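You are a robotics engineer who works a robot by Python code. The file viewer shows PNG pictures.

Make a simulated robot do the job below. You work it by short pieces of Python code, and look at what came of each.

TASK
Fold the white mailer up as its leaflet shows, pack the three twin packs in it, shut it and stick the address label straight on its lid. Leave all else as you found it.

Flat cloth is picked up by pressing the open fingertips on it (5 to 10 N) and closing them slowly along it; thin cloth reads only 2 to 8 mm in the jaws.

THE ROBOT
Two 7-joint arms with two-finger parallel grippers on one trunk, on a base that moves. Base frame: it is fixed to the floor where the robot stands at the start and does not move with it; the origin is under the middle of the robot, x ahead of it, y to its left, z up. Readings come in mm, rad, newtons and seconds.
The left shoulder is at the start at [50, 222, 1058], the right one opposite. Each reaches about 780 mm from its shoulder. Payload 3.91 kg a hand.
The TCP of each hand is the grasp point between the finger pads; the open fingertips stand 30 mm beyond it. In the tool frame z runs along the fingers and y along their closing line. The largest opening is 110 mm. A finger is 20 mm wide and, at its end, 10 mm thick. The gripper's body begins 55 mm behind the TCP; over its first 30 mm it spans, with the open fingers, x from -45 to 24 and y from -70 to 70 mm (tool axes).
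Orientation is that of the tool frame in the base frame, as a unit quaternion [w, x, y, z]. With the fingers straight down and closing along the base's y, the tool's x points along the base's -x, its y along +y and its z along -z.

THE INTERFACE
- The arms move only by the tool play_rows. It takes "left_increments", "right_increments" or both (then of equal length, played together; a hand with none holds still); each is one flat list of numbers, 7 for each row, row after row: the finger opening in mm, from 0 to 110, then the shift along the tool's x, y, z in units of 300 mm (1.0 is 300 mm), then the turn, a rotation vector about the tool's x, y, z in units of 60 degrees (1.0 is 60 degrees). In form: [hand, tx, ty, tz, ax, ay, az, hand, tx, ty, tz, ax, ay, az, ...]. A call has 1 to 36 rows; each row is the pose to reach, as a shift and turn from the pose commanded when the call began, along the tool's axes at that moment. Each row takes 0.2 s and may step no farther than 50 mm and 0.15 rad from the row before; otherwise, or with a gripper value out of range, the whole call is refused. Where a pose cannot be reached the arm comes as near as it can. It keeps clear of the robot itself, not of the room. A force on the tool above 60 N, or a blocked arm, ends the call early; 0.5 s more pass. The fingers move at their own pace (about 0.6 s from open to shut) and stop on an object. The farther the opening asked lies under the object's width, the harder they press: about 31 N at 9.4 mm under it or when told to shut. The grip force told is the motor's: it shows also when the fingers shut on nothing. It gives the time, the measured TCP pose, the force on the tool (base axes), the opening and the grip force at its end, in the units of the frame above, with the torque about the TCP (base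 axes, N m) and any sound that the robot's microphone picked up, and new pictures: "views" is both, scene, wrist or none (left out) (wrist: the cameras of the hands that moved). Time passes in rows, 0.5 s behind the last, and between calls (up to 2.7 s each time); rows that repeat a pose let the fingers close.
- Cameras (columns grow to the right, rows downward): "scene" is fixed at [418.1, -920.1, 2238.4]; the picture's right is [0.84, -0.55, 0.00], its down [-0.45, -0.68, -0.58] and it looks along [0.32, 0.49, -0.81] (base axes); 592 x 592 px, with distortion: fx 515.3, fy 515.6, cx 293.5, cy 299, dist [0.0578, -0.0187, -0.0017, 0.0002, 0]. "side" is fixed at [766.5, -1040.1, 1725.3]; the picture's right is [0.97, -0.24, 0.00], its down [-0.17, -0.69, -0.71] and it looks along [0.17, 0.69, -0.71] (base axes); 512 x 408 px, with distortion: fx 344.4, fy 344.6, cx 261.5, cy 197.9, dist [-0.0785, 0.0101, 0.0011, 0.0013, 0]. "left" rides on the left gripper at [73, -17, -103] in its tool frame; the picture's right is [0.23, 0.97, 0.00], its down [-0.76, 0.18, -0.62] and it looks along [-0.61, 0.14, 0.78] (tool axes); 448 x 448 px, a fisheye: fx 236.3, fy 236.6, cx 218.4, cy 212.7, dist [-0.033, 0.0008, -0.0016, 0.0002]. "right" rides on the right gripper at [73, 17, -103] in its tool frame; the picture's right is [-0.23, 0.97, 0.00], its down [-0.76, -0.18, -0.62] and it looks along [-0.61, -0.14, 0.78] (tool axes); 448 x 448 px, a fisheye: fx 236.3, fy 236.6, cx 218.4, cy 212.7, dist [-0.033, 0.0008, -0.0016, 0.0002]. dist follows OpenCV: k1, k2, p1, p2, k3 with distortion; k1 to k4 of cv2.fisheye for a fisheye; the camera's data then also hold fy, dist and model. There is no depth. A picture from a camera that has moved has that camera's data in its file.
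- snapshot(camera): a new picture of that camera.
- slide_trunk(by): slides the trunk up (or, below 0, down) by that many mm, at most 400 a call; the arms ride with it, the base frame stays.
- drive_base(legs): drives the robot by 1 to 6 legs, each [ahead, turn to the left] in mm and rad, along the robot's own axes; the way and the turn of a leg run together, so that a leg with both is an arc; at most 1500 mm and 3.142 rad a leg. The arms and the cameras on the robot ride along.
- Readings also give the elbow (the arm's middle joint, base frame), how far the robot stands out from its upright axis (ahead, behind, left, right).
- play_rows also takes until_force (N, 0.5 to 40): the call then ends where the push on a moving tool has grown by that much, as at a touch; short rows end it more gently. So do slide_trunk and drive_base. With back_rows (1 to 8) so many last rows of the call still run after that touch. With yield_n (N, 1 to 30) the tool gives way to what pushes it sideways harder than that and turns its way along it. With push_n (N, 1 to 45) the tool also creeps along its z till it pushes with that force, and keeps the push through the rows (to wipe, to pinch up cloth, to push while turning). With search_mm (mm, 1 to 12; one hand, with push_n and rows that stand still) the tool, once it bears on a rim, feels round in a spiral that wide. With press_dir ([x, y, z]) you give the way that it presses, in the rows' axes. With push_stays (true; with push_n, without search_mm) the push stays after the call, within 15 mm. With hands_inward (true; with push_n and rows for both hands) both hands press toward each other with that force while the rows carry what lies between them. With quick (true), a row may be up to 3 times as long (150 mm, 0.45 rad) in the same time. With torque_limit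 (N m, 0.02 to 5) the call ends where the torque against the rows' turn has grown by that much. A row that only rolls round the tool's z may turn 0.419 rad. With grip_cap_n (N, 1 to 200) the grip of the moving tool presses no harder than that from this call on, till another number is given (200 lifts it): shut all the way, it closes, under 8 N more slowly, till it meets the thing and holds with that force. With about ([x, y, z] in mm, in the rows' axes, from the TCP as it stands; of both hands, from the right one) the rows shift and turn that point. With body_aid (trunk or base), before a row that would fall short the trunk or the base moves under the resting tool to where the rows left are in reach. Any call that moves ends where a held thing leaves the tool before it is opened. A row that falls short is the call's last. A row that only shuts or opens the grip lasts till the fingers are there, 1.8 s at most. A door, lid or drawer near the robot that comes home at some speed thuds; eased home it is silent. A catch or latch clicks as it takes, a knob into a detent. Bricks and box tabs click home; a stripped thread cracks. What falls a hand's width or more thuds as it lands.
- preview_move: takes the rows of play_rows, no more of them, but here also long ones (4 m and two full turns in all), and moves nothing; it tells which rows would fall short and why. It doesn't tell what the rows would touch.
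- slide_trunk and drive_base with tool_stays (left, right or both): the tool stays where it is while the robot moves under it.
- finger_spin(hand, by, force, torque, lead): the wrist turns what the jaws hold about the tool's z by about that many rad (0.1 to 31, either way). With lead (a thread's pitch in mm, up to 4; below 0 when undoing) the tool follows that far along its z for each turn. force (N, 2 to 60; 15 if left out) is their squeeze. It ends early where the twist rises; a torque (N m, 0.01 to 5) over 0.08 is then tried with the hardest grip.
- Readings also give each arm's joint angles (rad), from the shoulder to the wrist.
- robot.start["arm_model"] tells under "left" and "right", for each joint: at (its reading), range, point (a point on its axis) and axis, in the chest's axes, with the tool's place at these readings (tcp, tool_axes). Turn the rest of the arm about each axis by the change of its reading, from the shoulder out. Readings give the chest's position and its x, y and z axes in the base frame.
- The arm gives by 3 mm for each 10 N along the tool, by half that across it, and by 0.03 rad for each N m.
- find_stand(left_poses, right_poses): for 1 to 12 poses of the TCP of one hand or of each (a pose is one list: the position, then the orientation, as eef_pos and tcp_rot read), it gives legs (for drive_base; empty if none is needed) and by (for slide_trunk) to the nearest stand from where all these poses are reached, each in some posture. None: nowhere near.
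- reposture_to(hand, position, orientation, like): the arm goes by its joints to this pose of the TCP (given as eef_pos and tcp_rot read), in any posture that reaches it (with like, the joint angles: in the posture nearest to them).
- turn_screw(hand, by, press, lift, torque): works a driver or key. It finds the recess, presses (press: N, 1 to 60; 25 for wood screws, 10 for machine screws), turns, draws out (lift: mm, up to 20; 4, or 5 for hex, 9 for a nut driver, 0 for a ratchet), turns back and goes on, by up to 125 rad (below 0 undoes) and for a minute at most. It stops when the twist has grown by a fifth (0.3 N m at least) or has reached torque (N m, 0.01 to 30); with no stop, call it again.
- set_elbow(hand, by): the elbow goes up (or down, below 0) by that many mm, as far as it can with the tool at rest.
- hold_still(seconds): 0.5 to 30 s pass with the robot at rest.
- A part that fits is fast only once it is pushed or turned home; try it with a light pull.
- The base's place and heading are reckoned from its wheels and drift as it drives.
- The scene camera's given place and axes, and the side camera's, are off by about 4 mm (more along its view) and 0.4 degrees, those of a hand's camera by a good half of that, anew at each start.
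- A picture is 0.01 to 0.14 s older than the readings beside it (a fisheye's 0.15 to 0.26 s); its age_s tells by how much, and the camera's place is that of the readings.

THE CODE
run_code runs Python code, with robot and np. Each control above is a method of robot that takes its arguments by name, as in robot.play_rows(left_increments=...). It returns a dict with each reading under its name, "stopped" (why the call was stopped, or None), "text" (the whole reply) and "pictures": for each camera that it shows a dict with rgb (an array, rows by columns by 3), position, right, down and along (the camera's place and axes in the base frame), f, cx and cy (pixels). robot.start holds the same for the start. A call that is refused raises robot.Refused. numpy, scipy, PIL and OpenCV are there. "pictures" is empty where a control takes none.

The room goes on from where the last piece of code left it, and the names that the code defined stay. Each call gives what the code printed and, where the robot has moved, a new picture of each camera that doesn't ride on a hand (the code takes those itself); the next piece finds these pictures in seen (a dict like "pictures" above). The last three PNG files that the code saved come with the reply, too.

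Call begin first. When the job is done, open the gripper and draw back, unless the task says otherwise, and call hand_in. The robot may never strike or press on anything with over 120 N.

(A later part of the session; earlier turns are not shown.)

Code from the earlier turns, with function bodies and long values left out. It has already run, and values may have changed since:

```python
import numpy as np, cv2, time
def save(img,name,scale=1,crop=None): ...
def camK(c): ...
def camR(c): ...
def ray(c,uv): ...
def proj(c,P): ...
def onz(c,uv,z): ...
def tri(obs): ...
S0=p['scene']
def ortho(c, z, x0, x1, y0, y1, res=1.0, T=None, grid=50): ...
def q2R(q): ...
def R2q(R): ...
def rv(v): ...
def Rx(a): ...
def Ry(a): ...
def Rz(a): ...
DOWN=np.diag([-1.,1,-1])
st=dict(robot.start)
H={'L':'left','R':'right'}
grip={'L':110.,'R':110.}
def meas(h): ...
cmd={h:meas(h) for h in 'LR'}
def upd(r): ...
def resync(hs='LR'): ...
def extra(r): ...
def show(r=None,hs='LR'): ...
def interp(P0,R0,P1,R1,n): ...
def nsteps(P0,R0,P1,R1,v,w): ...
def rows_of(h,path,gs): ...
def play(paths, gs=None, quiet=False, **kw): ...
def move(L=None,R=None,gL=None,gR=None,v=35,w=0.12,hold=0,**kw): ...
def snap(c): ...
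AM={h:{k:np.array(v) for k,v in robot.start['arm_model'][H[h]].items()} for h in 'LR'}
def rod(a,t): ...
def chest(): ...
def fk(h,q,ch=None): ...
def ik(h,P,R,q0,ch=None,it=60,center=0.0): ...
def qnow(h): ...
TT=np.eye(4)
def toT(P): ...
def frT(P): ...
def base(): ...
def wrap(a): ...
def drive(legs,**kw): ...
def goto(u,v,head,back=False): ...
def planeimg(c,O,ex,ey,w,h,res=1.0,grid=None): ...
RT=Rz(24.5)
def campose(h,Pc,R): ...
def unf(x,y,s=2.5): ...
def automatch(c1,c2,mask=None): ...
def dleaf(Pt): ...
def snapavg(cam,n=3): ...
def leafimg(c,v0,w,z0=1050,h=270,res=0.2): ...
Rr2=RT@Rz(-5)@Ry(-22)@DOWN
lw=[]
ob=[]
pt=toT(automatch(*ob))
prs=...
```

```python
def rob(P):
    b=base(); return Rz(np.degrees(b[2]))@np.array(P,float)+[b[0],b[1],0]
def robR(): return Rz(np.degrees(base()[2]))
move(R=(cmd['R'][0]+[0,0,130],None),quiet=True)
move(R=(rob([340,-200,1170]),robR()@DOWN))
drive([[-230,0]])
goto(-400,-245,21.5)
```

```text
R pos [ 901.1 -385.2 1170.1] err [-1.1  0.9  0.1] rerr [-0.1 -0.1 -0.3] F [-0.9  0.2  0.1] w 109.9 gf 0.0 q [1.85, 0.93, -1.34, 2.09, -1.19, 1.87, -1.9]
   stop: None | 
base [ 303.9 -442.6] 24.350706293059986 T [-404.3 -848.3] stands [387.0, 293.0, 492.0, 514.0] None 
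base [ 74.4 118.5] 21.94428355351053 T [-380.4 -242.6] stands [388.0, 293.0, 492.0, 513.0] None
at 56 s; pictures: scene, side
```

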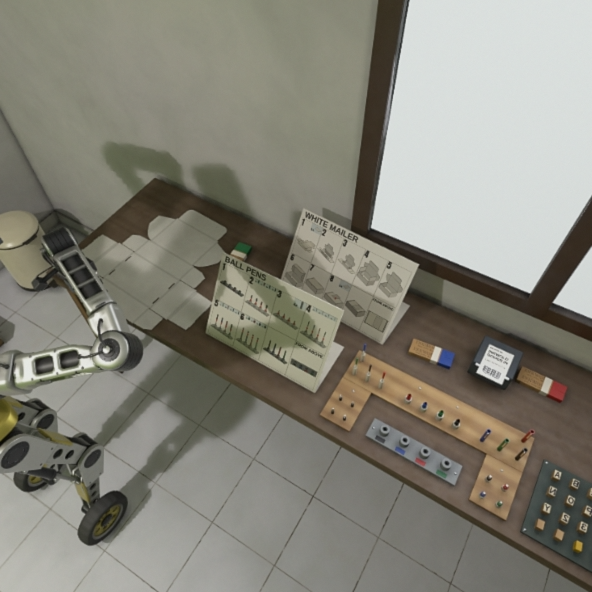

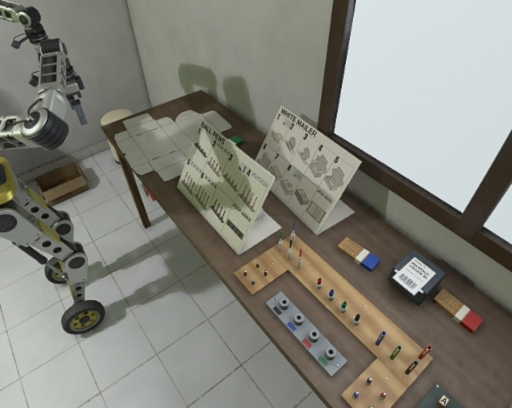

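```python
drive([[170,-0.005]])
RM=Rz(21.5)
R1=RM@Ry(-8)@DOWN
tl=campose('L',frT([90,-130,1130]),R1); tr=campose('R',frT([90,-400,1130]),R1)
print(ik('L',*tl,qnow('L')),ik('R',*tr,qnow('R')))
move(L=tl,R=tr,hold=2)
cl=snapavg('left');cr=snapavg('right')
save(cl['rgb'][::-1,::-1],'a.png',2.5);save(cr['rgb'][::-1,::-1],'b.png',2.5)
```

```text
base [238.6 177.8] 21.25673419935354 T [-206.4 -256.7] stands [388.0, 293.0, 492.0, 514.0] None 
(array([-0.8,  2.6,  0.7,  2.2,  1.8, -0.9,  1.3]), np.float64(0.10068117182811598), np.float64(0.043745506860261074), 0.009999999999999787) (array([ 1.6,  0.8, -1.5,  2.1, -1.7,  1.6, -1.8]), np.float64(0.034213769469742), np.float64(0.007555577881663721), 0.41457585093221194)
L pos [ 530.2  465.  1035.5] err [ 0.   1.4 -2.7] rerr [-0.1 -0.2  0.1] F [-0.3 -0.7  0.8] w 110.1 gf 0.0 q [-0.87, 2.49, 0.83, 2.16, 1.76, -1.03, 1.3]
R pos [ 655.9  186.8 1038.2] err [1.3 0.5 0. ] rerr [-0.1 -0.1 -0.1] F [0.5 0.1 0. ] w 109.9 gf 0.0 q [1.59, 0.79, -1.53, 2.09, -1.66, 1.57, -1.84]
   stop: None |
at 59 s; pictures: scene, side, a.png, b.png
```

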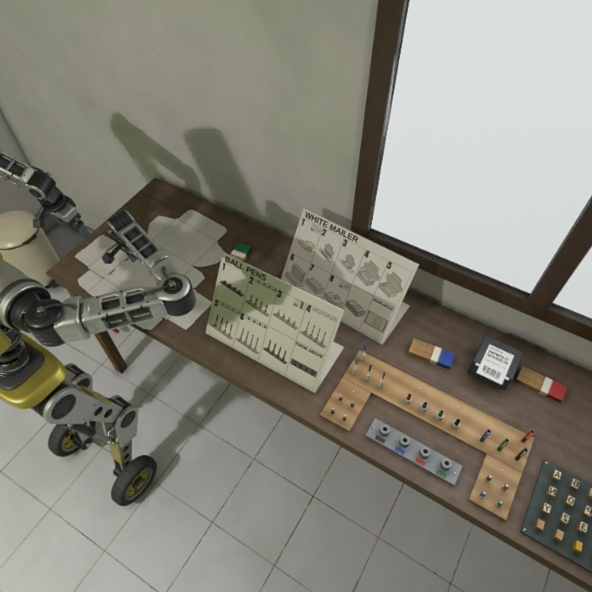

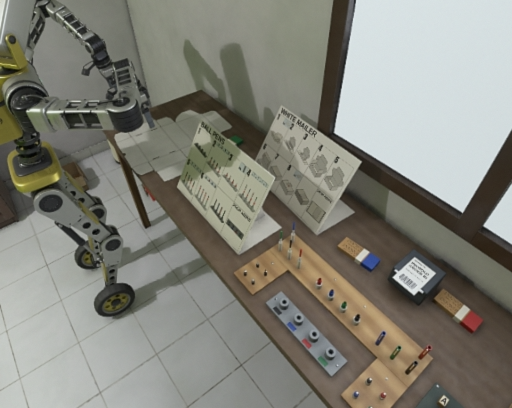

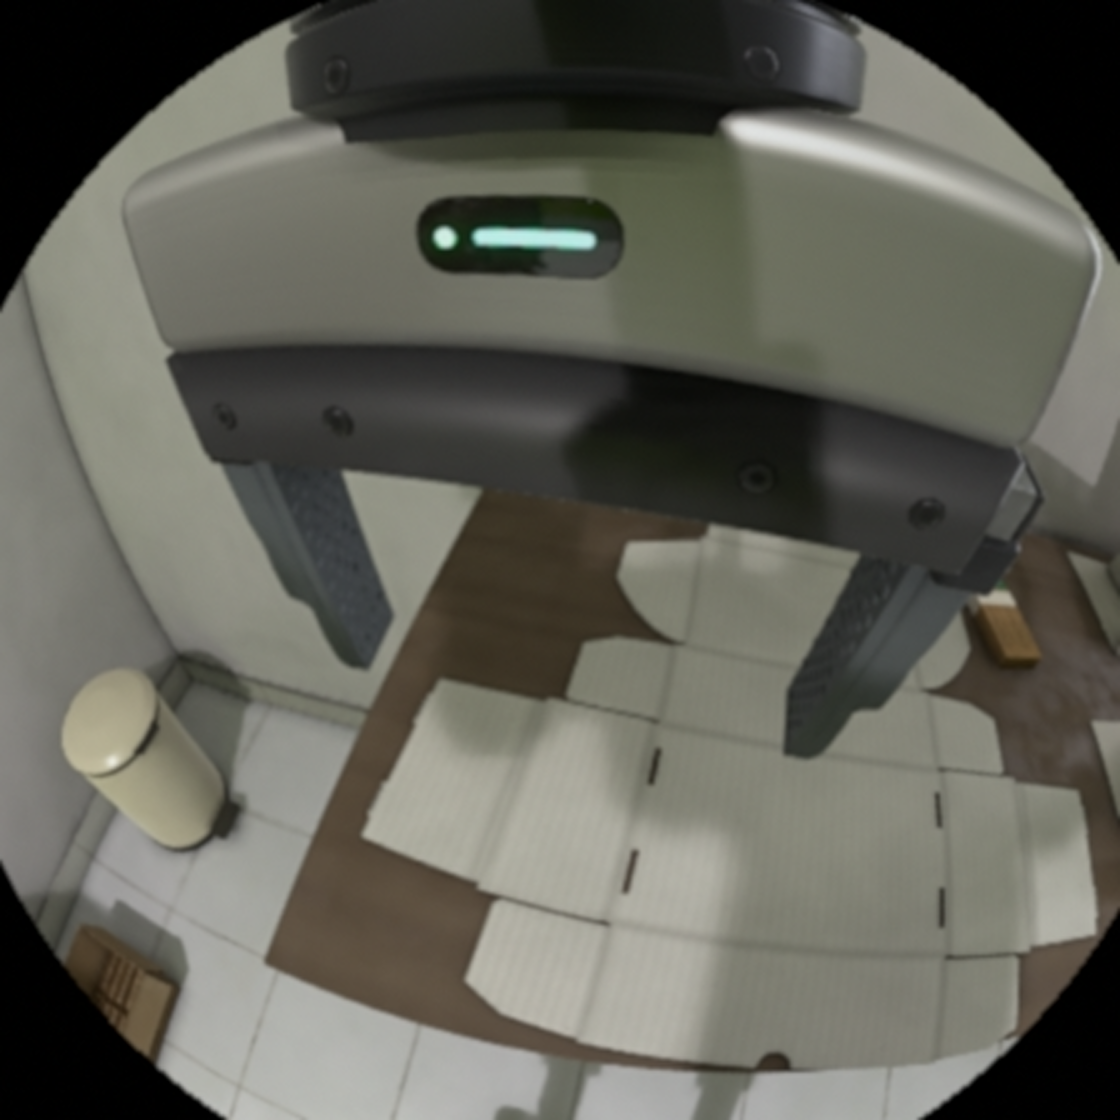

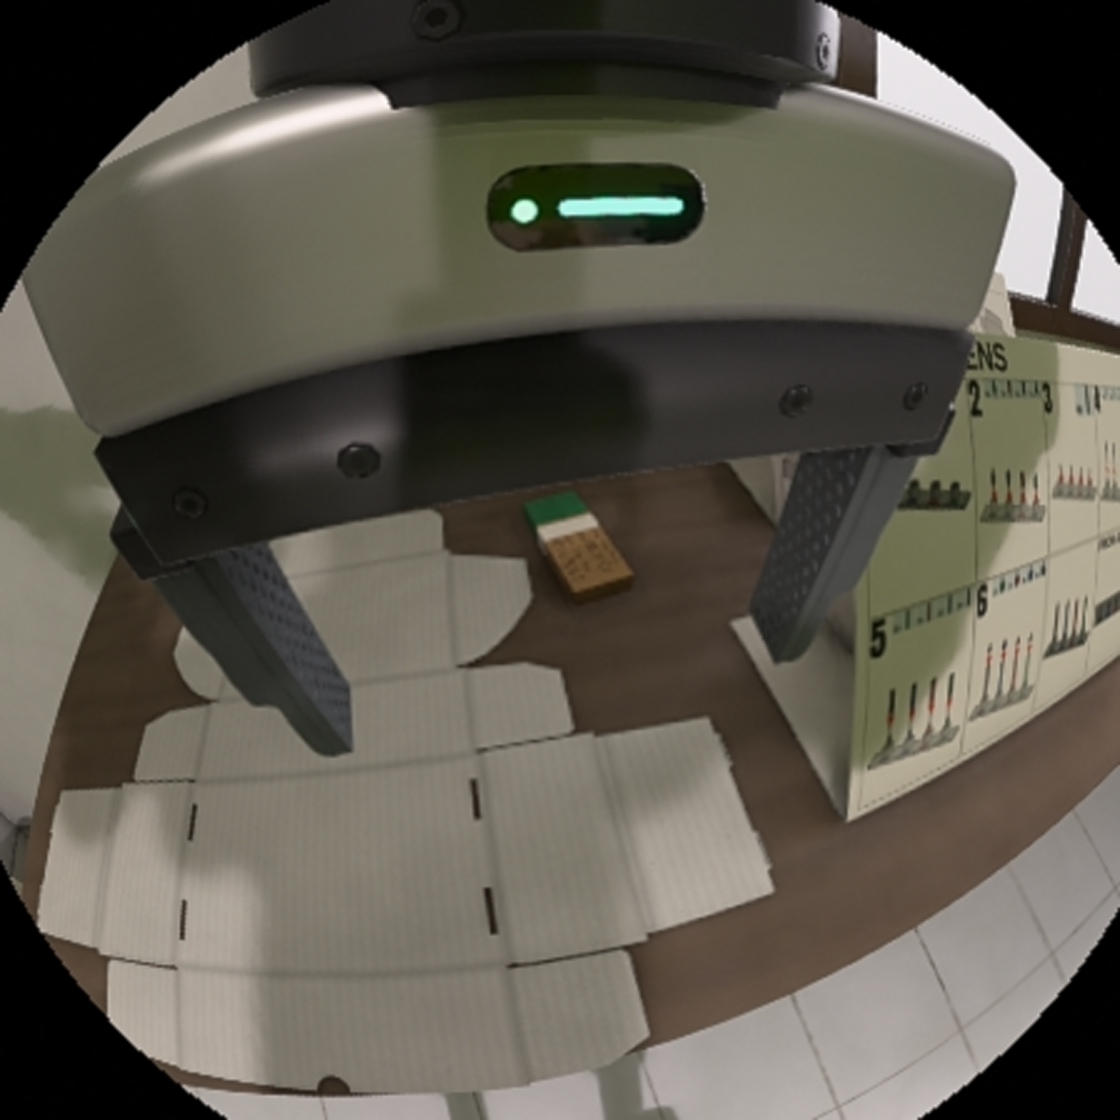

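```python
prs={'slotL back a':((658,748),(194,804)),'slotL back b':((652,785),(191,840)),'slotL front a':((635,850),(184,900)),'slotL front b':((625,893),(183,940)),
'slotR back a':((937,792),(473,779)),'slotR back b':((940,827),(477,820)),'slotR front a':((942,888),(488,887)),'slotR front b':((942,927),(495,934)),
'innerL back':((441,679),(62,790)),'innerL front':((362,835),(39,931)),'innerR back':((1080,790),(710,718)),'innerR front':((1097,934),(774,891)),
'outerL back':((547,699),(123,783)),'outerL front':((477,887),(98,953)),'outerR back':((1015,777),(593,733)),'outerR front':((1030,951),(648,940)),
'earFL':((465,979),(108,1018)),'earFR':((1018,1026),(650,1035)),'earBL':((584,643),(146,724)),'earBR':((995,719),(560,670)),'notch':((774,1052),(333,1076)),'wingL root':((686,642),(218,701)),'wingR root':((921,689),(458,667)),
'base FL':((609,923),(177,967)),'base FR':((946,957),(509,966)),'base BL':((659,719),(195,781)),'base BR':((941,769),(477,750))}
KP={}
for k,(a,b) in prs.items():
    P,e=tri([(cl,unf(*a)),(cr,unf(*b))]); KP[k]=P; print(k,toT(P),np.array(e))
```

```text
slotL back a [ 300.2 -162.9  788.9] [0.2 0.3]
slotL back b [ 270.8 -161.6  788.8] [0.1 0. ]
slotL front a [ 223.8 -156.2  788.8] [0.  0.1]
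slotL front b [ 194.5 -154.   788.1] [0.3 0.2]
slotR back a [ 282.2 -377.6  789. ] [0.4 0.3]
slotR back b [ 251.9 -374.3  790.5] [0.6 0.6]
slotR front a [ 205.7 -371.2  789. ] [0.2 0.2]
slotR front b [ 176.  -368.3  789.4] [0.6 0.7]
innerL back [327.5  -2.9 789.1] [0.4 0.4]
innerL front [195.6  10.5 786.9] [0.3 0.2]
innerR back [ 279.6 -543.   792.1] [0.8 1. ]
innerR front [ 147.4 -529.3  793.1] [0.3 0.3]
outerL back [328.8 -81.5 786.6] [0.6 0.6]
outerL front [181.3 -69.  789.4] [0.2 0.1]
outerR back [ 295.1 -463.1  790. ] [0.8 0.9]
outerR front [ 147.6 -450.   790.1] [0.5 0.6]
earFL [127.3 -75.3 787.1] [2.1 1.8]
earFR [  91.8 -432.4  793.2] [0.5 0.6]
earBL [385.2 -98.9 787.7] [0.6 0.6]
earBR [ 352.8 -456.2  791.1] [0.4 0.4]
notch [ 100.1 -252.7  786.3] [0.3 0.2]
wingL root [ 396.4 -176.8  789.7] [0.7 0.6]
wingR root [ 381.  -383.5  787.2] [0.4 0.4]
base FL [ 174.3 -147.6  788.2] [0.2 0.1]
base FR [ 154.5 -371.2  788.6] [0.4 0.4]
base BL [ 322.3 -161.4  788.7] [0.6 0.5]
base BR [ 302.3 -384.5  790.3] [0.1 0.1]
at 59 s; pictures: none, as the robot has not moved
```

```python
qR=qnow('R'); mir=np.array([1,1,-1,1,-1,-1,-1])
P_,R_,pts_,_=fk('L',qR*mir); print(toT(P_),np.round(R_,2).tolist(),toT(pts_[3]))
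move(R=(rob([380,-230,1130]),robR()@DOWN),L=(rob([380,260,1130]),robR()@DOWN))
def repost(h,P,R,like=None):
    kw={} if like is None else {'like':[float(x) for x in like]}
    r=upd(robot.reposture_to(hand=H[h],position=[float(x) for x in P],orientation=[float(x) for x in R2q(R)],**kw)); cmd[h]=(np.array(P,float),R); show(r,h); return r
try: repost('L',rob([380,260,1130]),robR()@DOWN,qnow('R')*mir)
except robot.Refused as e: print(e)
```

```text
[-211.1  266.5 1407.2] [[-0.16, 0.99, 0.03], [-0.98, -0.15, -0.12], [-0.11, -0.05, 0.99]] [  60.6  180.9 1214.4]
L pos [ 500.3  557.9 1128.4] err [ 1.4 -0.2 -1.6] rerr [-0.2 -0.  -0.1] F [-0.9 -0.1 -0.5] w 110.1 gf 0.1 q [-0.67, 2.2, 0.83, 1.98, 2.04, -1.43, 0.82]
R pos [ 676.8  101.7 1129.9] err [ 0.3  0.3 -0.1] rerr [ 0.1  0.  -0.1] F [ 0.3  0.5 -1.3] w 109.9 gf 0.0 q [1.74, 1.0, -1.39, 1.99, -1.35, 1.82, -2.11]
   stop: None | 
L pos [ 499.3  558.3 1130.9] err [0.3 0.2 0.9] rerr [-0.1 -0.  -0.2] F [-0.2  0.1 -0.2] w 110.1 gf 0.1 q [-0.42, 2.43, 0.45, 1.98, 2.27, -1.19, 0.65]
   stop: None |
at 62 s; pictures: scene, side
```

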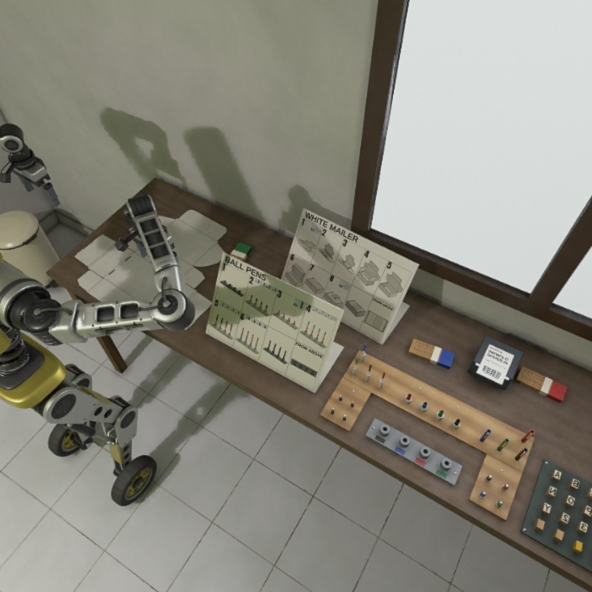

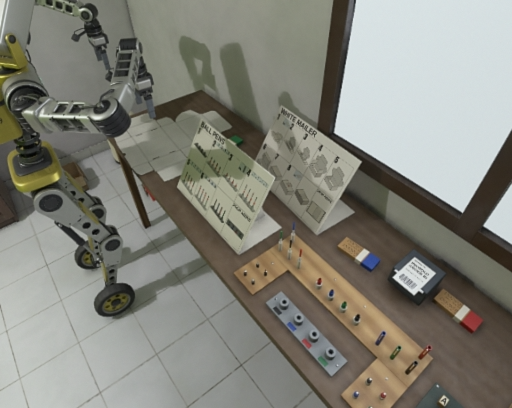

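```python
rng=np.random.default_rng(0)
def toRob(P):
    b=base(); return (np.array(P,float)-[b[0],b[1],0])@robR()
def sols(h,P,R,n=30):
    lo,hi=AM[h]['range'].T; out=[]
    for i in range(n):
        q,e,ea,mg=ik(h,P,R,lo+(hi-lo)*rng.uniform(.1,.9,7),it=80,center=0.15)
        if e<1 and ea<0.5 and all(np.abs(q-o[0]).max()>0.5 for o in out): out.append((q,mg))
    out.sort(key=lambda o:-o[1]); return out
for h in 'LR':
    for q,mg in sols(h,*cmd[h]): print(h,np.round(q,2).tolist(),round(mg,2),toRob(fk(h,q)[2][3]))
```

```text
L [-0.59, 2.25, 0.73, 1.99, 2.09, -1.38, 0.79] 0.32 [ 167.7  450.1 1366.2]
L [2.03, 1.06, -1.74, 1.99, 1.87, -1.69, 0.93] 0.32 [ 193.2  476.4 1279.8]
L [1.96, 1.06, -1.66, 1.99, -1.3, 1.72, -2.21] 0.28 [ 196.1  477.  1270.5]
R [1.96, 1.01, -1.65, 2.0, -1.28, 1.71, -2.14] 0.3 [ 210.3 -459.2 1275.4]
R [1.96, 1.01, -1.65, 2.0, 1.86, -1.71, 1.0] 0.3 [ 210.2 -459.2 1275.3]
R [-0.64, 2.29, 0.8, 2.0, 2.09, -1.37, 0.86] 0.28 [ 180.8 -433.4 1368.2]
R [-0.63, 2.29, 0.79, 2.0, -1.05, 1.36, -2.29] 0.28 [ 180.4 -432.5 1369.7]
at 62 s; pictures: none, as the robot has not moved
```

```python
try: repost('L',rob([380,260,1130]),robR()@DOWN,[2.03,1.06,-1.74,1.99,1.87,-1.69,0.93])
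except robot.Refused as e: print(e)
def mkM(c,ang):
    T=np.eye(4);T[:3,:3]=Rz(ang);T[:3,3]=c;return T
cen=np.mean([KP[k] for k in KP if k.startswith('base')],0)
d=np.mean([KP['innerL back']-KP['innerR back'],KP['innerL front']-KP['innerR front']],0)
ang=np.degrees(np.arctan2(d[1],d[0]))-90; print(cen,ang)
M=mkM([cen[0],cen[1],789],ang)
def toM(P): return (np.array(P,float)-M[:3,3])@M[:3,:3]
def frM(P): return np.array(P,float)@M[:3,:3].T+M[:3,3]
for k in KP: print(k,toM(KP[k]))
print('robot in M',toM([*base()[:2],789]),np.degrees(base()[2])-ang)
save(ortho(cr,0,-190,400,-360,320,0.5,T=M),'a.png')
```

```text
L pos [ 498.8  558.  1131.3] err [-0.2 -0.1  1.3] rerr [ 0.  -0.1  0.1] F [0.4 0.2 1. ] w 110.1 gf 0.1 q [1.94, 1.07, -1.64, 1.99, 1.84, -1.73, 0.94]
   stop: None | 
[647.3 353.6 789. ] 19.412878081754158
slotL back a [ 52.4 108.4  -0.1]
slotL back b [ 23.1 107.1  -0.2]
slotL front a [-24.3 108.3  -0.2]
slotL front b [-53.6 107.9  -0.9]
slotR back a [  53.6 -107.    -0. ]
slotR back b [  23.1 -106.5    1.5]
slotR front a [ -23.2 -107.5   -0. ]
slotR front b [ -53.  -107.2    0.4]
innerL back [ 65.5 270.2   0.1]
innerL front [-67.1 271.8  -2.1]
innerR back [  65.6 -272.1    3.1]
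innerR front [ -67.3 -270.2    4.1]
outerL back [ 73.7 191.9  -2.4]
outerL front [-74.3 191.4   0.4]
outerR back [  74.  -191.1    1. ]
outerR front [ -74.1 -191.2    1.1]
earFL [-127.6  180.3   -1.9]
earFR [-131.3 -178.5    4.2]
earBL [131.5 179.6  -1.3]
earBR [ 130.9 -179.1    2.1]
notch [-138.9    1.2   -2.7]
wingL root [149.5 103.1   0.7]
wingR root [ 152.5 -104.2   -1.8]
base FL [-74.3 112.5  -0.8]
base FR [ -74.2 -112.    -0.4]
base BL [ 74.3 111.8  -0.3]
base BR [  74.2 -112.2    1.3]
robot in M [-443.3  -30.     0. ] 1.8438561175993833
at 67 s; pictures: scene, side, a.png
```

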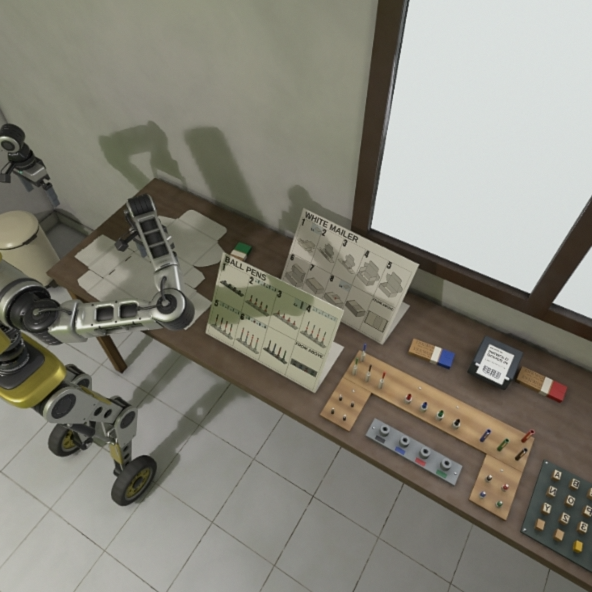

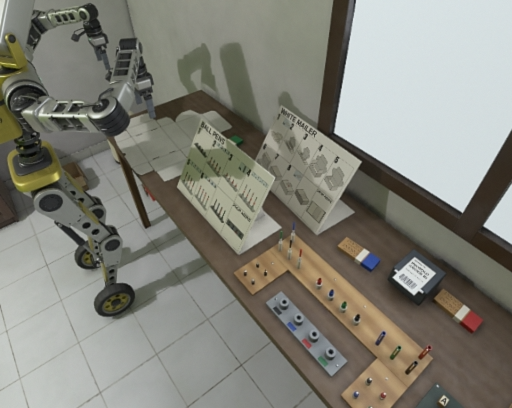

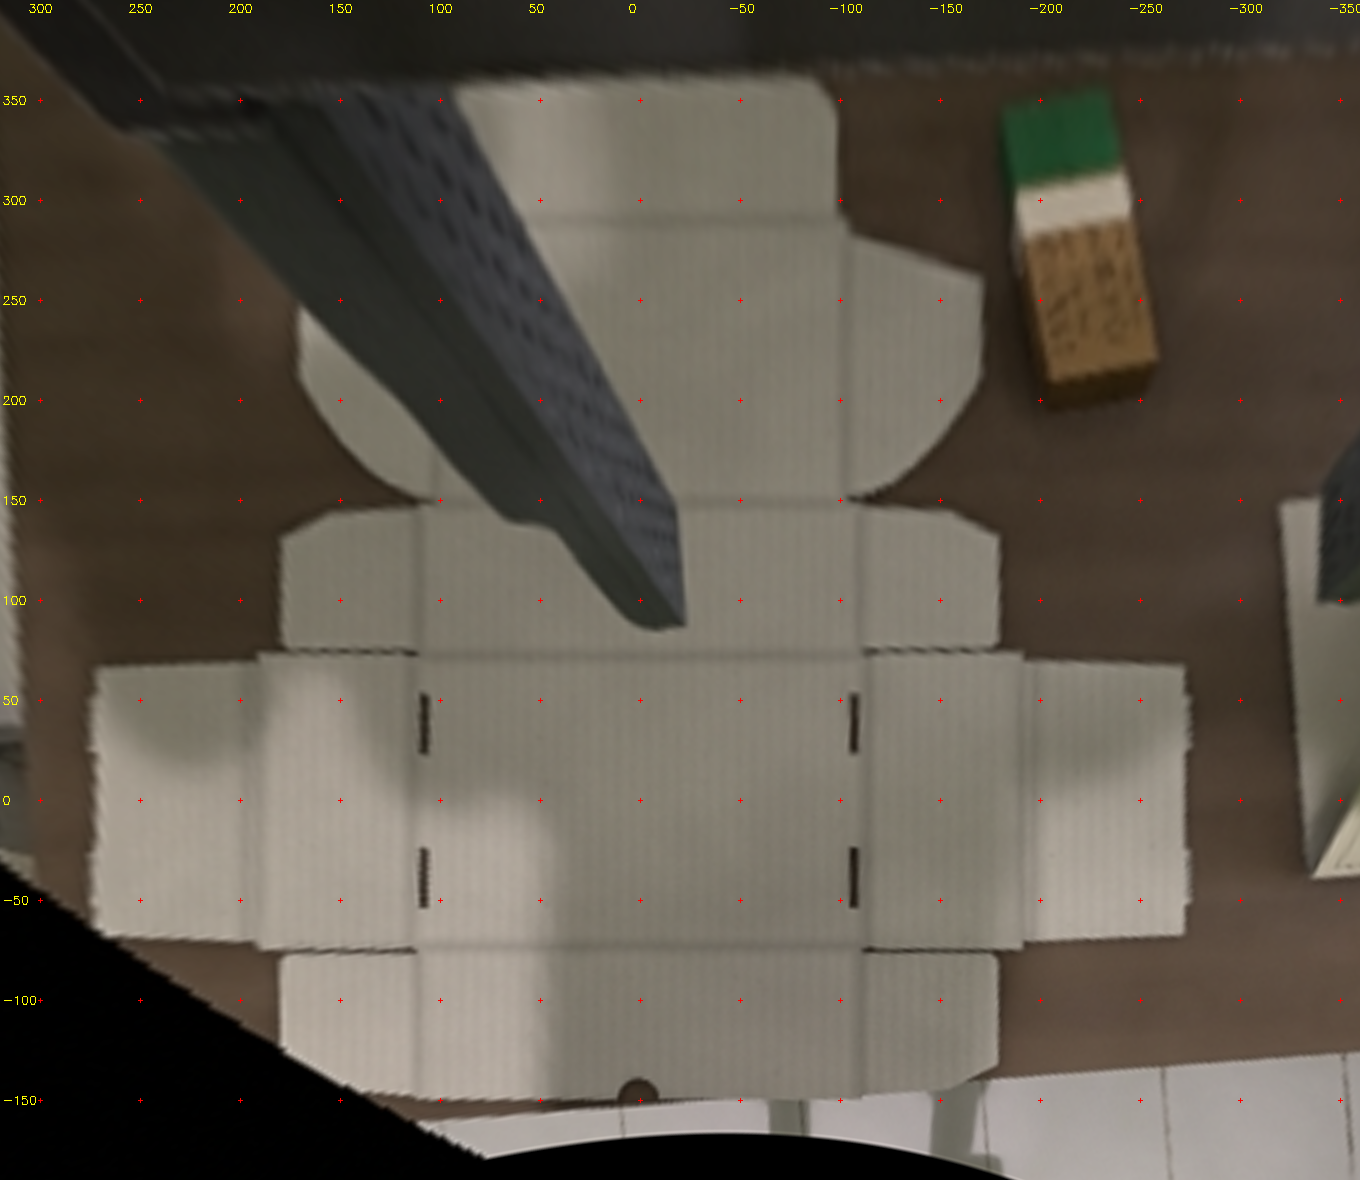

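```python
RM=M[:3,:3]
def mp(P,R=None): return frM(P),(None if R is None else RM@R)
# left hand hanging down, right camera looks at it from the right side
tl=mp([-20,130,260],DOWN)
Rl=Rx(70)@Rz(90)@DOWN
print(Rl)
tr=campose('R',frM([-20,-170,330]),RM@Rl)
print(toM(tr[0]),ik('R',*tr,qnow('R')),ik('L',*tl,qnow('L')))
```

```text
[[-0.  -1.   0. ]
 [-0.3  0.   0.9]
 [-0.9  0.  -0.3]]
[ -3.  -48.2 363.4] (array([ 0.7,  0.3, -0.3,  1.8, -1.6,  1.5, -3. ]), np.float64(0.21955711260521815), np.float64(43.01256426861411), 0.009999999999999787) (array([ 1.8,  0.7, -1.7,  1.8,  1.7, -1.5,  1.1]), np.float64(0.004112259463717175), np.float64(0.0011730466070048896), 0.5073254105587708)
at 67 s; pictures: none, as the robot has not moved
```

```python
def track(h,path,q0=None,ch=None,verbose=False):
    q=qnow(h) if q0 is None else np.array(q0,float); worst=[0,0,9]; qs=[]
    for P,R in path:
        q,e,ea,mg=ik(h,P,R,q,ch,it=16,center=0.05); qs.append(q)
        worst=[max(worst[0],e),max(worst[1],ea),min(worst[2],mg)]
        if verbose: print(np.round(q,2).tolist(),round(e,1),round(ea,1),round(mg,2))
    return np.round(worst,2).tolist(),qs
def dense(wps,v=30,w=0.12):
    out=[]
    for a,b in zip(wps[:-1],wps[1:]): out+=interp(*a,*b,nsteps(*a,*b,v,w))
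    return out
def preview(h,wps):
    k=max(1,int(np.ceil(len(wps)/36))); w=wps[::-1][::k][::-1]
    r=robot.preview_move(**{H[h]+'_increments':rows_of(h,w,[grip[h]]*len(w))}); return r['text']
repost('R',rob([380,-230,1150]),robR()@DOWN,[1.96, 1.01, -1.65, 2.0, 1.86, -1.71, 1.0])
print(track('R',dense([cmd['R'],tr]))[0]); print(preview('R',[tr]))
```

```text
R pos [ 677.9  101.8 1151.2] err [1.3 0.4 1.2] rerr [-0.1 -0.1  0.1] F [-0.6  0.   0.2] w 109.9 gf 0.0 q [1.96, 0.99, -1.59, 1.97, 1.88, -1.77, 1.0]
   stop: None | 
[0.0, 0.0, 0.32]
every row is in reach
at 73 s; pictures: scene, side
```

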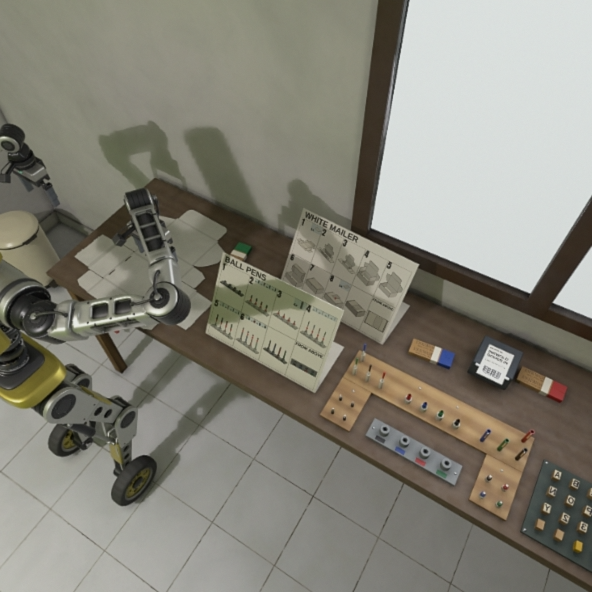

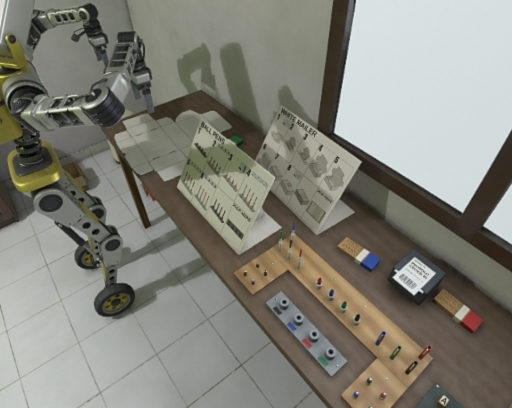

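```python
move(L=tl,R=tr,gL=0,hold=2)
g1=snapavg('right'); p1=meas('L')
move(L=mp([-20,130,260],Rz(-90)@DOWN),hold=2)
g2=snapavg('right'); p2=meas('L')
def toolview(c,pose,ax,sgn=1):
    P,R=pose; e=R[:,ax]*sgn
    im=planeimg(c,P-e*130-R[:,2]*230,e,R[:,2],260,280,0.35)
    for a in range(-120,130,20):
        cv2.putText(im,str(a*sgn),(int((a+130)/0.35)-10,12),0,0.4,(255,255,0),1)
        for z in range(-220,50,20): cv2.drawMarker(im,(int((a+130)/0.35),int((z+230)/0.35)),(255,0,0),cv2.MARKER_CROSS,5,1)
    for z in range(-220,50,20): cv2.putText(im,str(z),(2,int((z+230)/0.35)+4),0,0.4,(255,255,0),1)
    return im
save(np.hstack([toolview(g1,p1,0),toolview(g2,p2,1)]),'a.png'); save(np.hstack([g1['rgb'][::-1,::-1],g2['rgb'][::-1,::-1]]),'b.png',1.7)
```

```text
L pos [ 585.5  469.  1049.6] err [ 0.3 -0.6  0.6] rerr [ 0.1  0.  -0.1] F [0.4 0.5 0.2] w 0.1 gf 24.8 q [1.78, 0.67, -1.73, 1.81, 1.72, -1.5, 1.09]
R pos [ 660.6  306.5 1153.3] err [ 0.1 -0.6  0.9] rerr [-0.  -0.   0.1] F [0.3 0.  0.1] w 109.9 gf 0.0 q [1.29, 0.84, -1.17, 1.83, 2.24, -0.82, -0.84]
   stop: None | 
L pos [ 585.5  469.5 1049.6] err [ 0.3 -0.1  0.6] rerr [-0.3 -0.1 -0. ] F [-0.4  0.1  0.7] w 0.1 gf 24.4 q [1.74, 0.68, -1.68, 1.81, 1.7, -1.54, -0.48]
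   stop: None |
at 80 s; pictures: scene, side, a.png, b.png
```

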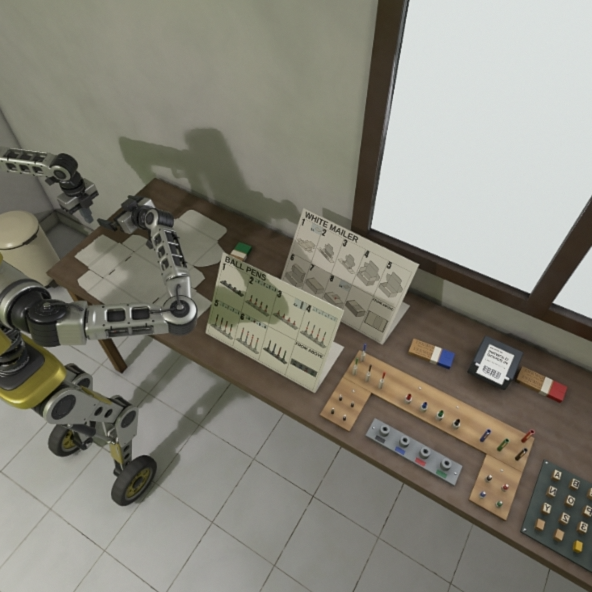

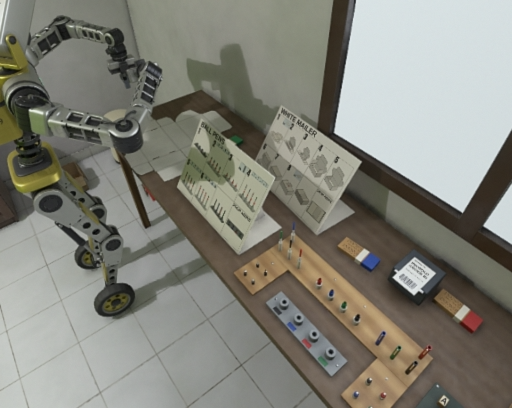

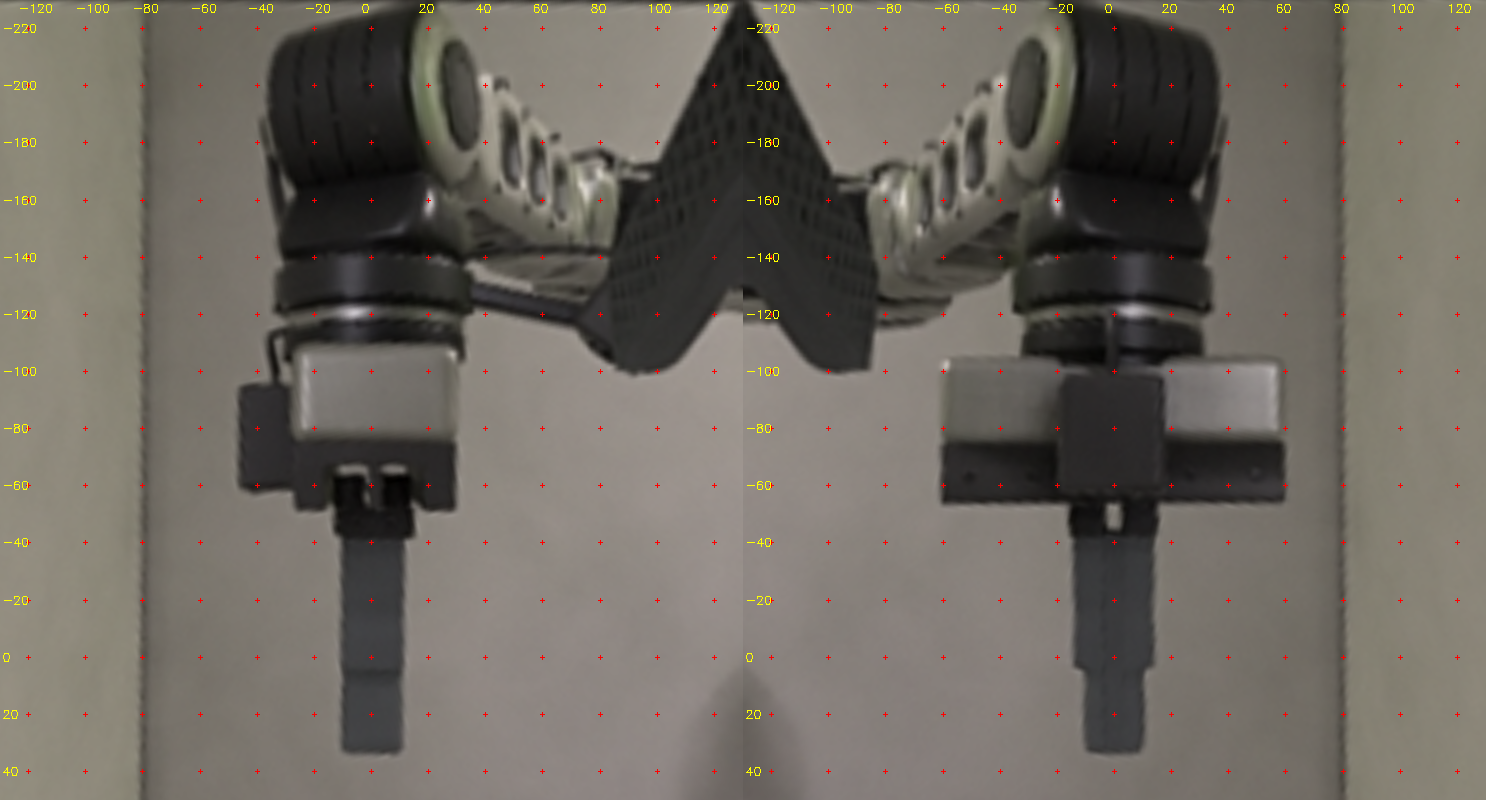

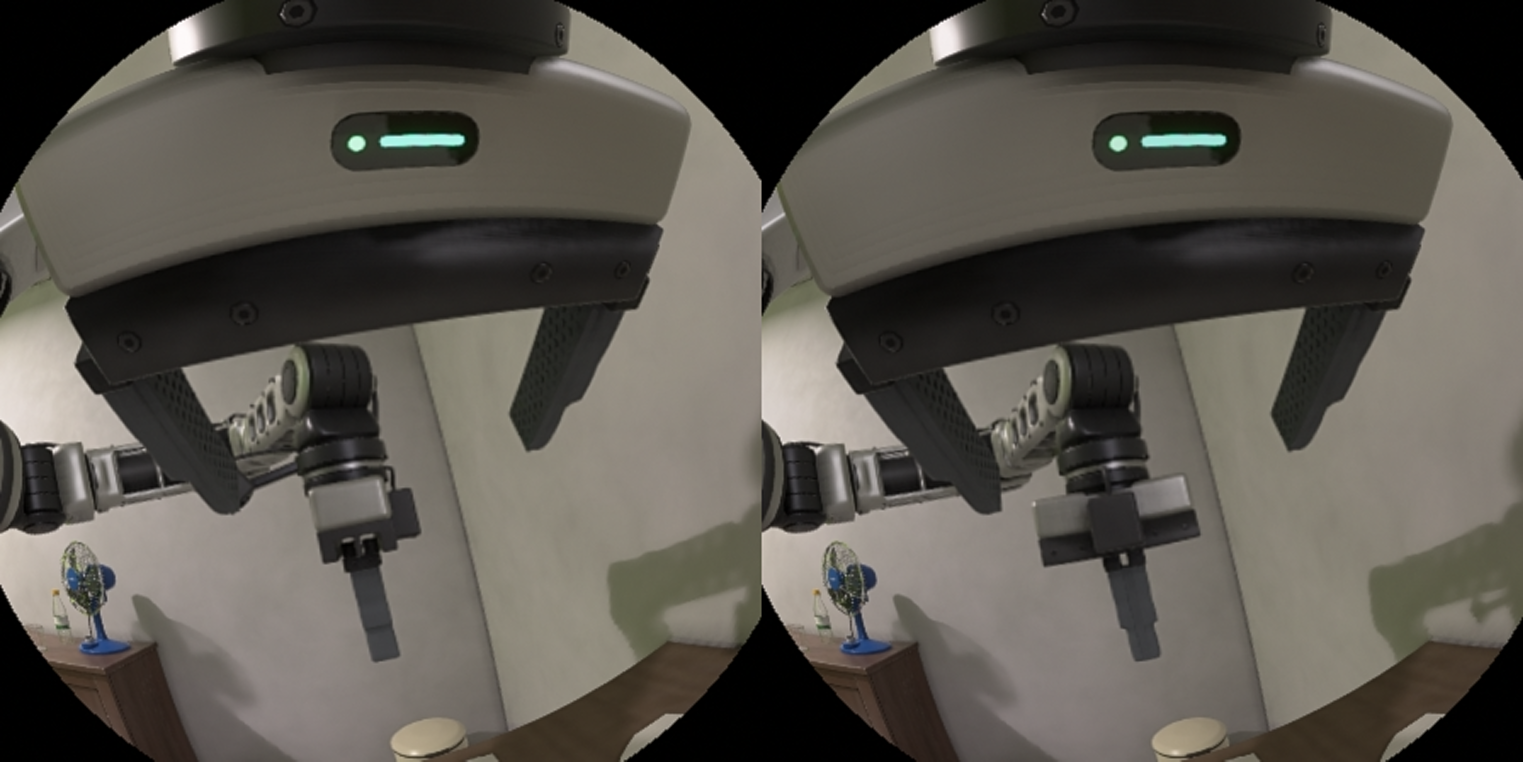

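```python
corner=onz(cl,unf(266,963),786); e1=onz(cl,unf(482,492),786); e2=onz(cr,unf(950,880),786)
print(toM(corner),toM(e1),toM(onz(cr,unf(650,1048),786)),toM(e2),toM(onz(cl,unf(560,1057),786)))
move(R=mp([-60,-180,340],Ry(-8)@DOWN),L=mp([-20,200,260],DOWN),quiet=True)
def trunk(by,**kw):
    r=upd(robot.slide_trunk(by=by,**kw)); resync(); print('chest',st['chest position'],r['stopped']); return r
trunk(-80,tool_stays='both')
def touch(h,d,f=3,step=2.0,**kw):
    P,R=cmd[h]; d=np.array(d,float); n=int(np.ceil(np.linalg.norm(d)/step))
    return play({h:interp(P,R,P+d,R,n)},until_force=f,**kw)
move(L=mp([-115,240,45],DOWN),quiet=True)
r=touch('L',[0,0,-25],f=3,step=1.0); print(toM(meas('L')[0]))
r=upd(robot.hold_still(seconds=1)); show(r,'L')
move(L=mp([-115,240,45],DOWN),quiet=True)
move(L=mp([-30,150,45],DOWN),quiet=True)
r=touch('L',[0,0,-25],f=3,step=1.0); print(toM(meas('L')[0]))
r=upd(robot.hold_still(seconds=1)); show(r,'L')
move(L=mp([-30,150,60],DOWN),quiet=True)
```

```text
[-173.2  294.3   -3. ] [297.5 329.1  -3. ] [-140.  -177.5   -3. ] [-108.1 -393.3   -3. ] [-160.8  117.6   -3. ]
chest [234.8, 178.7, 1130.3] None
L pos [457.9 543.  809.5] err [-1.1  1.2  0.5] rerr [0.3 0.3 0.2] F [-0.5 -0.5  2.2] w 0.1 gf 24.0 q [1.48, 1.11, -1.96, 2.12, 1.27, -1.2, 1.04]
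   stop: None | 
[-115.7  241.5   20.5]
L pos [457.9 543.  809.5] err [-1.1  1.2  0.5] rerr [0.2 0.2 0.2] F [ 0.6 -0.5  2.6] w 0.1 gf 24.5 q [1.48, 1.11, -1.96, 2.12, 1.27, -1.2, 1.04]
   stop: None | 
L pos [568.  487.3 812.9] err [-1.1  2.2  3.9] rerr [0.3 0.3 0.2] F [-1.2 -0.6 -0.6] w 0.1 gf 24.6 q [1.48, 0.7, -1.87, 1.79, 1.41, -1.24, 1.09]
   stop: stopped in row 23 (left hand): the force on the tool changed by as much as was asked; the commanded pose now lies on the row's line, as far along as the tool got | 
[-30.3 152.4  23.9]
L pos [568.  487.3 812.9] err [0. 0. 0.] rerr [-0.1 -0.1 -0. ] F [-0.1  0.1 -1. ] w 0.1 gf 24.5 q [1.48, 0.7, -1.87, 1.79, 1.42, -1.24, 1.09]
   stop: None |
at 103 s; pictures: scene, side
```

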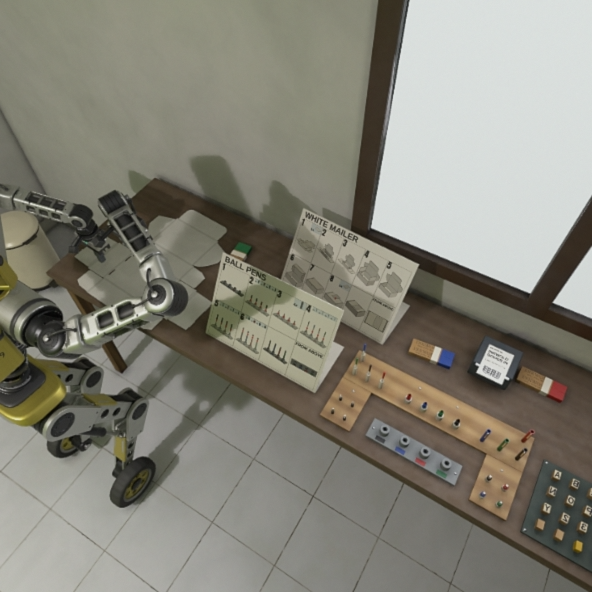

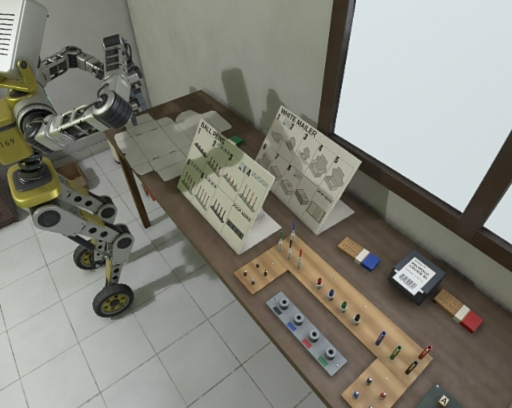

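```python
M[2,3]=782.4
def snapc(h,n=2):
    c=snapavg(H[h],n); c['hand']=h; c['tcp']=meas(h); c['w']=st[H[h]+'_gripper_width']; return c
park={'L':([-80,300,300],DOWN),'R':([-120,-230,340],DOWN)}
move(L=mp(*park['L']),gL=110,quiet=True)
cal=[]
spec={'R':[([-90,-120,330],0,-5,0),([-60,-40,240],30,-5,0),([0,-130,250],75,-5,0),([-110,20,260],-30,-15,0),([-130,-60,200],0,-25,0),([30,-40,260],110,0,0),([0,-150,300],0,0,15)],
      'L':[([-90,120,330],0,-5,0),([-60,40,240],-30,-5,0),([0,130,250],-75,-5,0),([-110,-20,260],30,-15,0),([-130,60,200],0,-25,0),([30,40,260],-110,0,0),([0,150,300],0,0,-15)]}
for h in 'RL':
    for Pc,yaw,pit,rol in spec[h]:
        t=campose(h,frM(Pc),RM@Rx(rol)@Rz(yaw)@Ry(pit)@DOWN)
        w,_=track(h,dense([cmd[h],t]))
        if w[0]>1 or w[1]>1: print('skip',h,Pc,w); continue
        r=move(**{h:t},quiet=True,hold=2)
        cal.append(snapc(h))
    move(**{h:mp(*park[h])},quiet=True)
show()
ims=[c['rgb'][::-1,::-1] for c in cal]
while len(ims)%4: ims.append(np.zeros_like(ims[0]))
save(np.vstack([np.hstack(ims[i:i+4]) for i in range(0,len(ims),4)]),'a.png',0.7)
```

```text
L pos [ 471.5  608.5 1080.5] err [-0.6 -1.5 -1.9] rerr [-0.3 -0.4 -0.4] F [ 0.8 -0.6 -0.3] w 109.9 gf 0.0 q [2.1, 1.2, -1.73, 1.94, 1.87, -1.8, 0.72]
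R pos [ 611.1   97.8 1121.3] err [ 0.6  1.  -1.1] rerr [ 0.1 -0.3  0. ] F [-0.6 -0.4  1.1] w 109.9 gf 0.0 q [2.29, 1.0, -1.73, 2.12, 2.13, -1.75, 1.17]
at 146 s; pictures: scene, side, a.png
```

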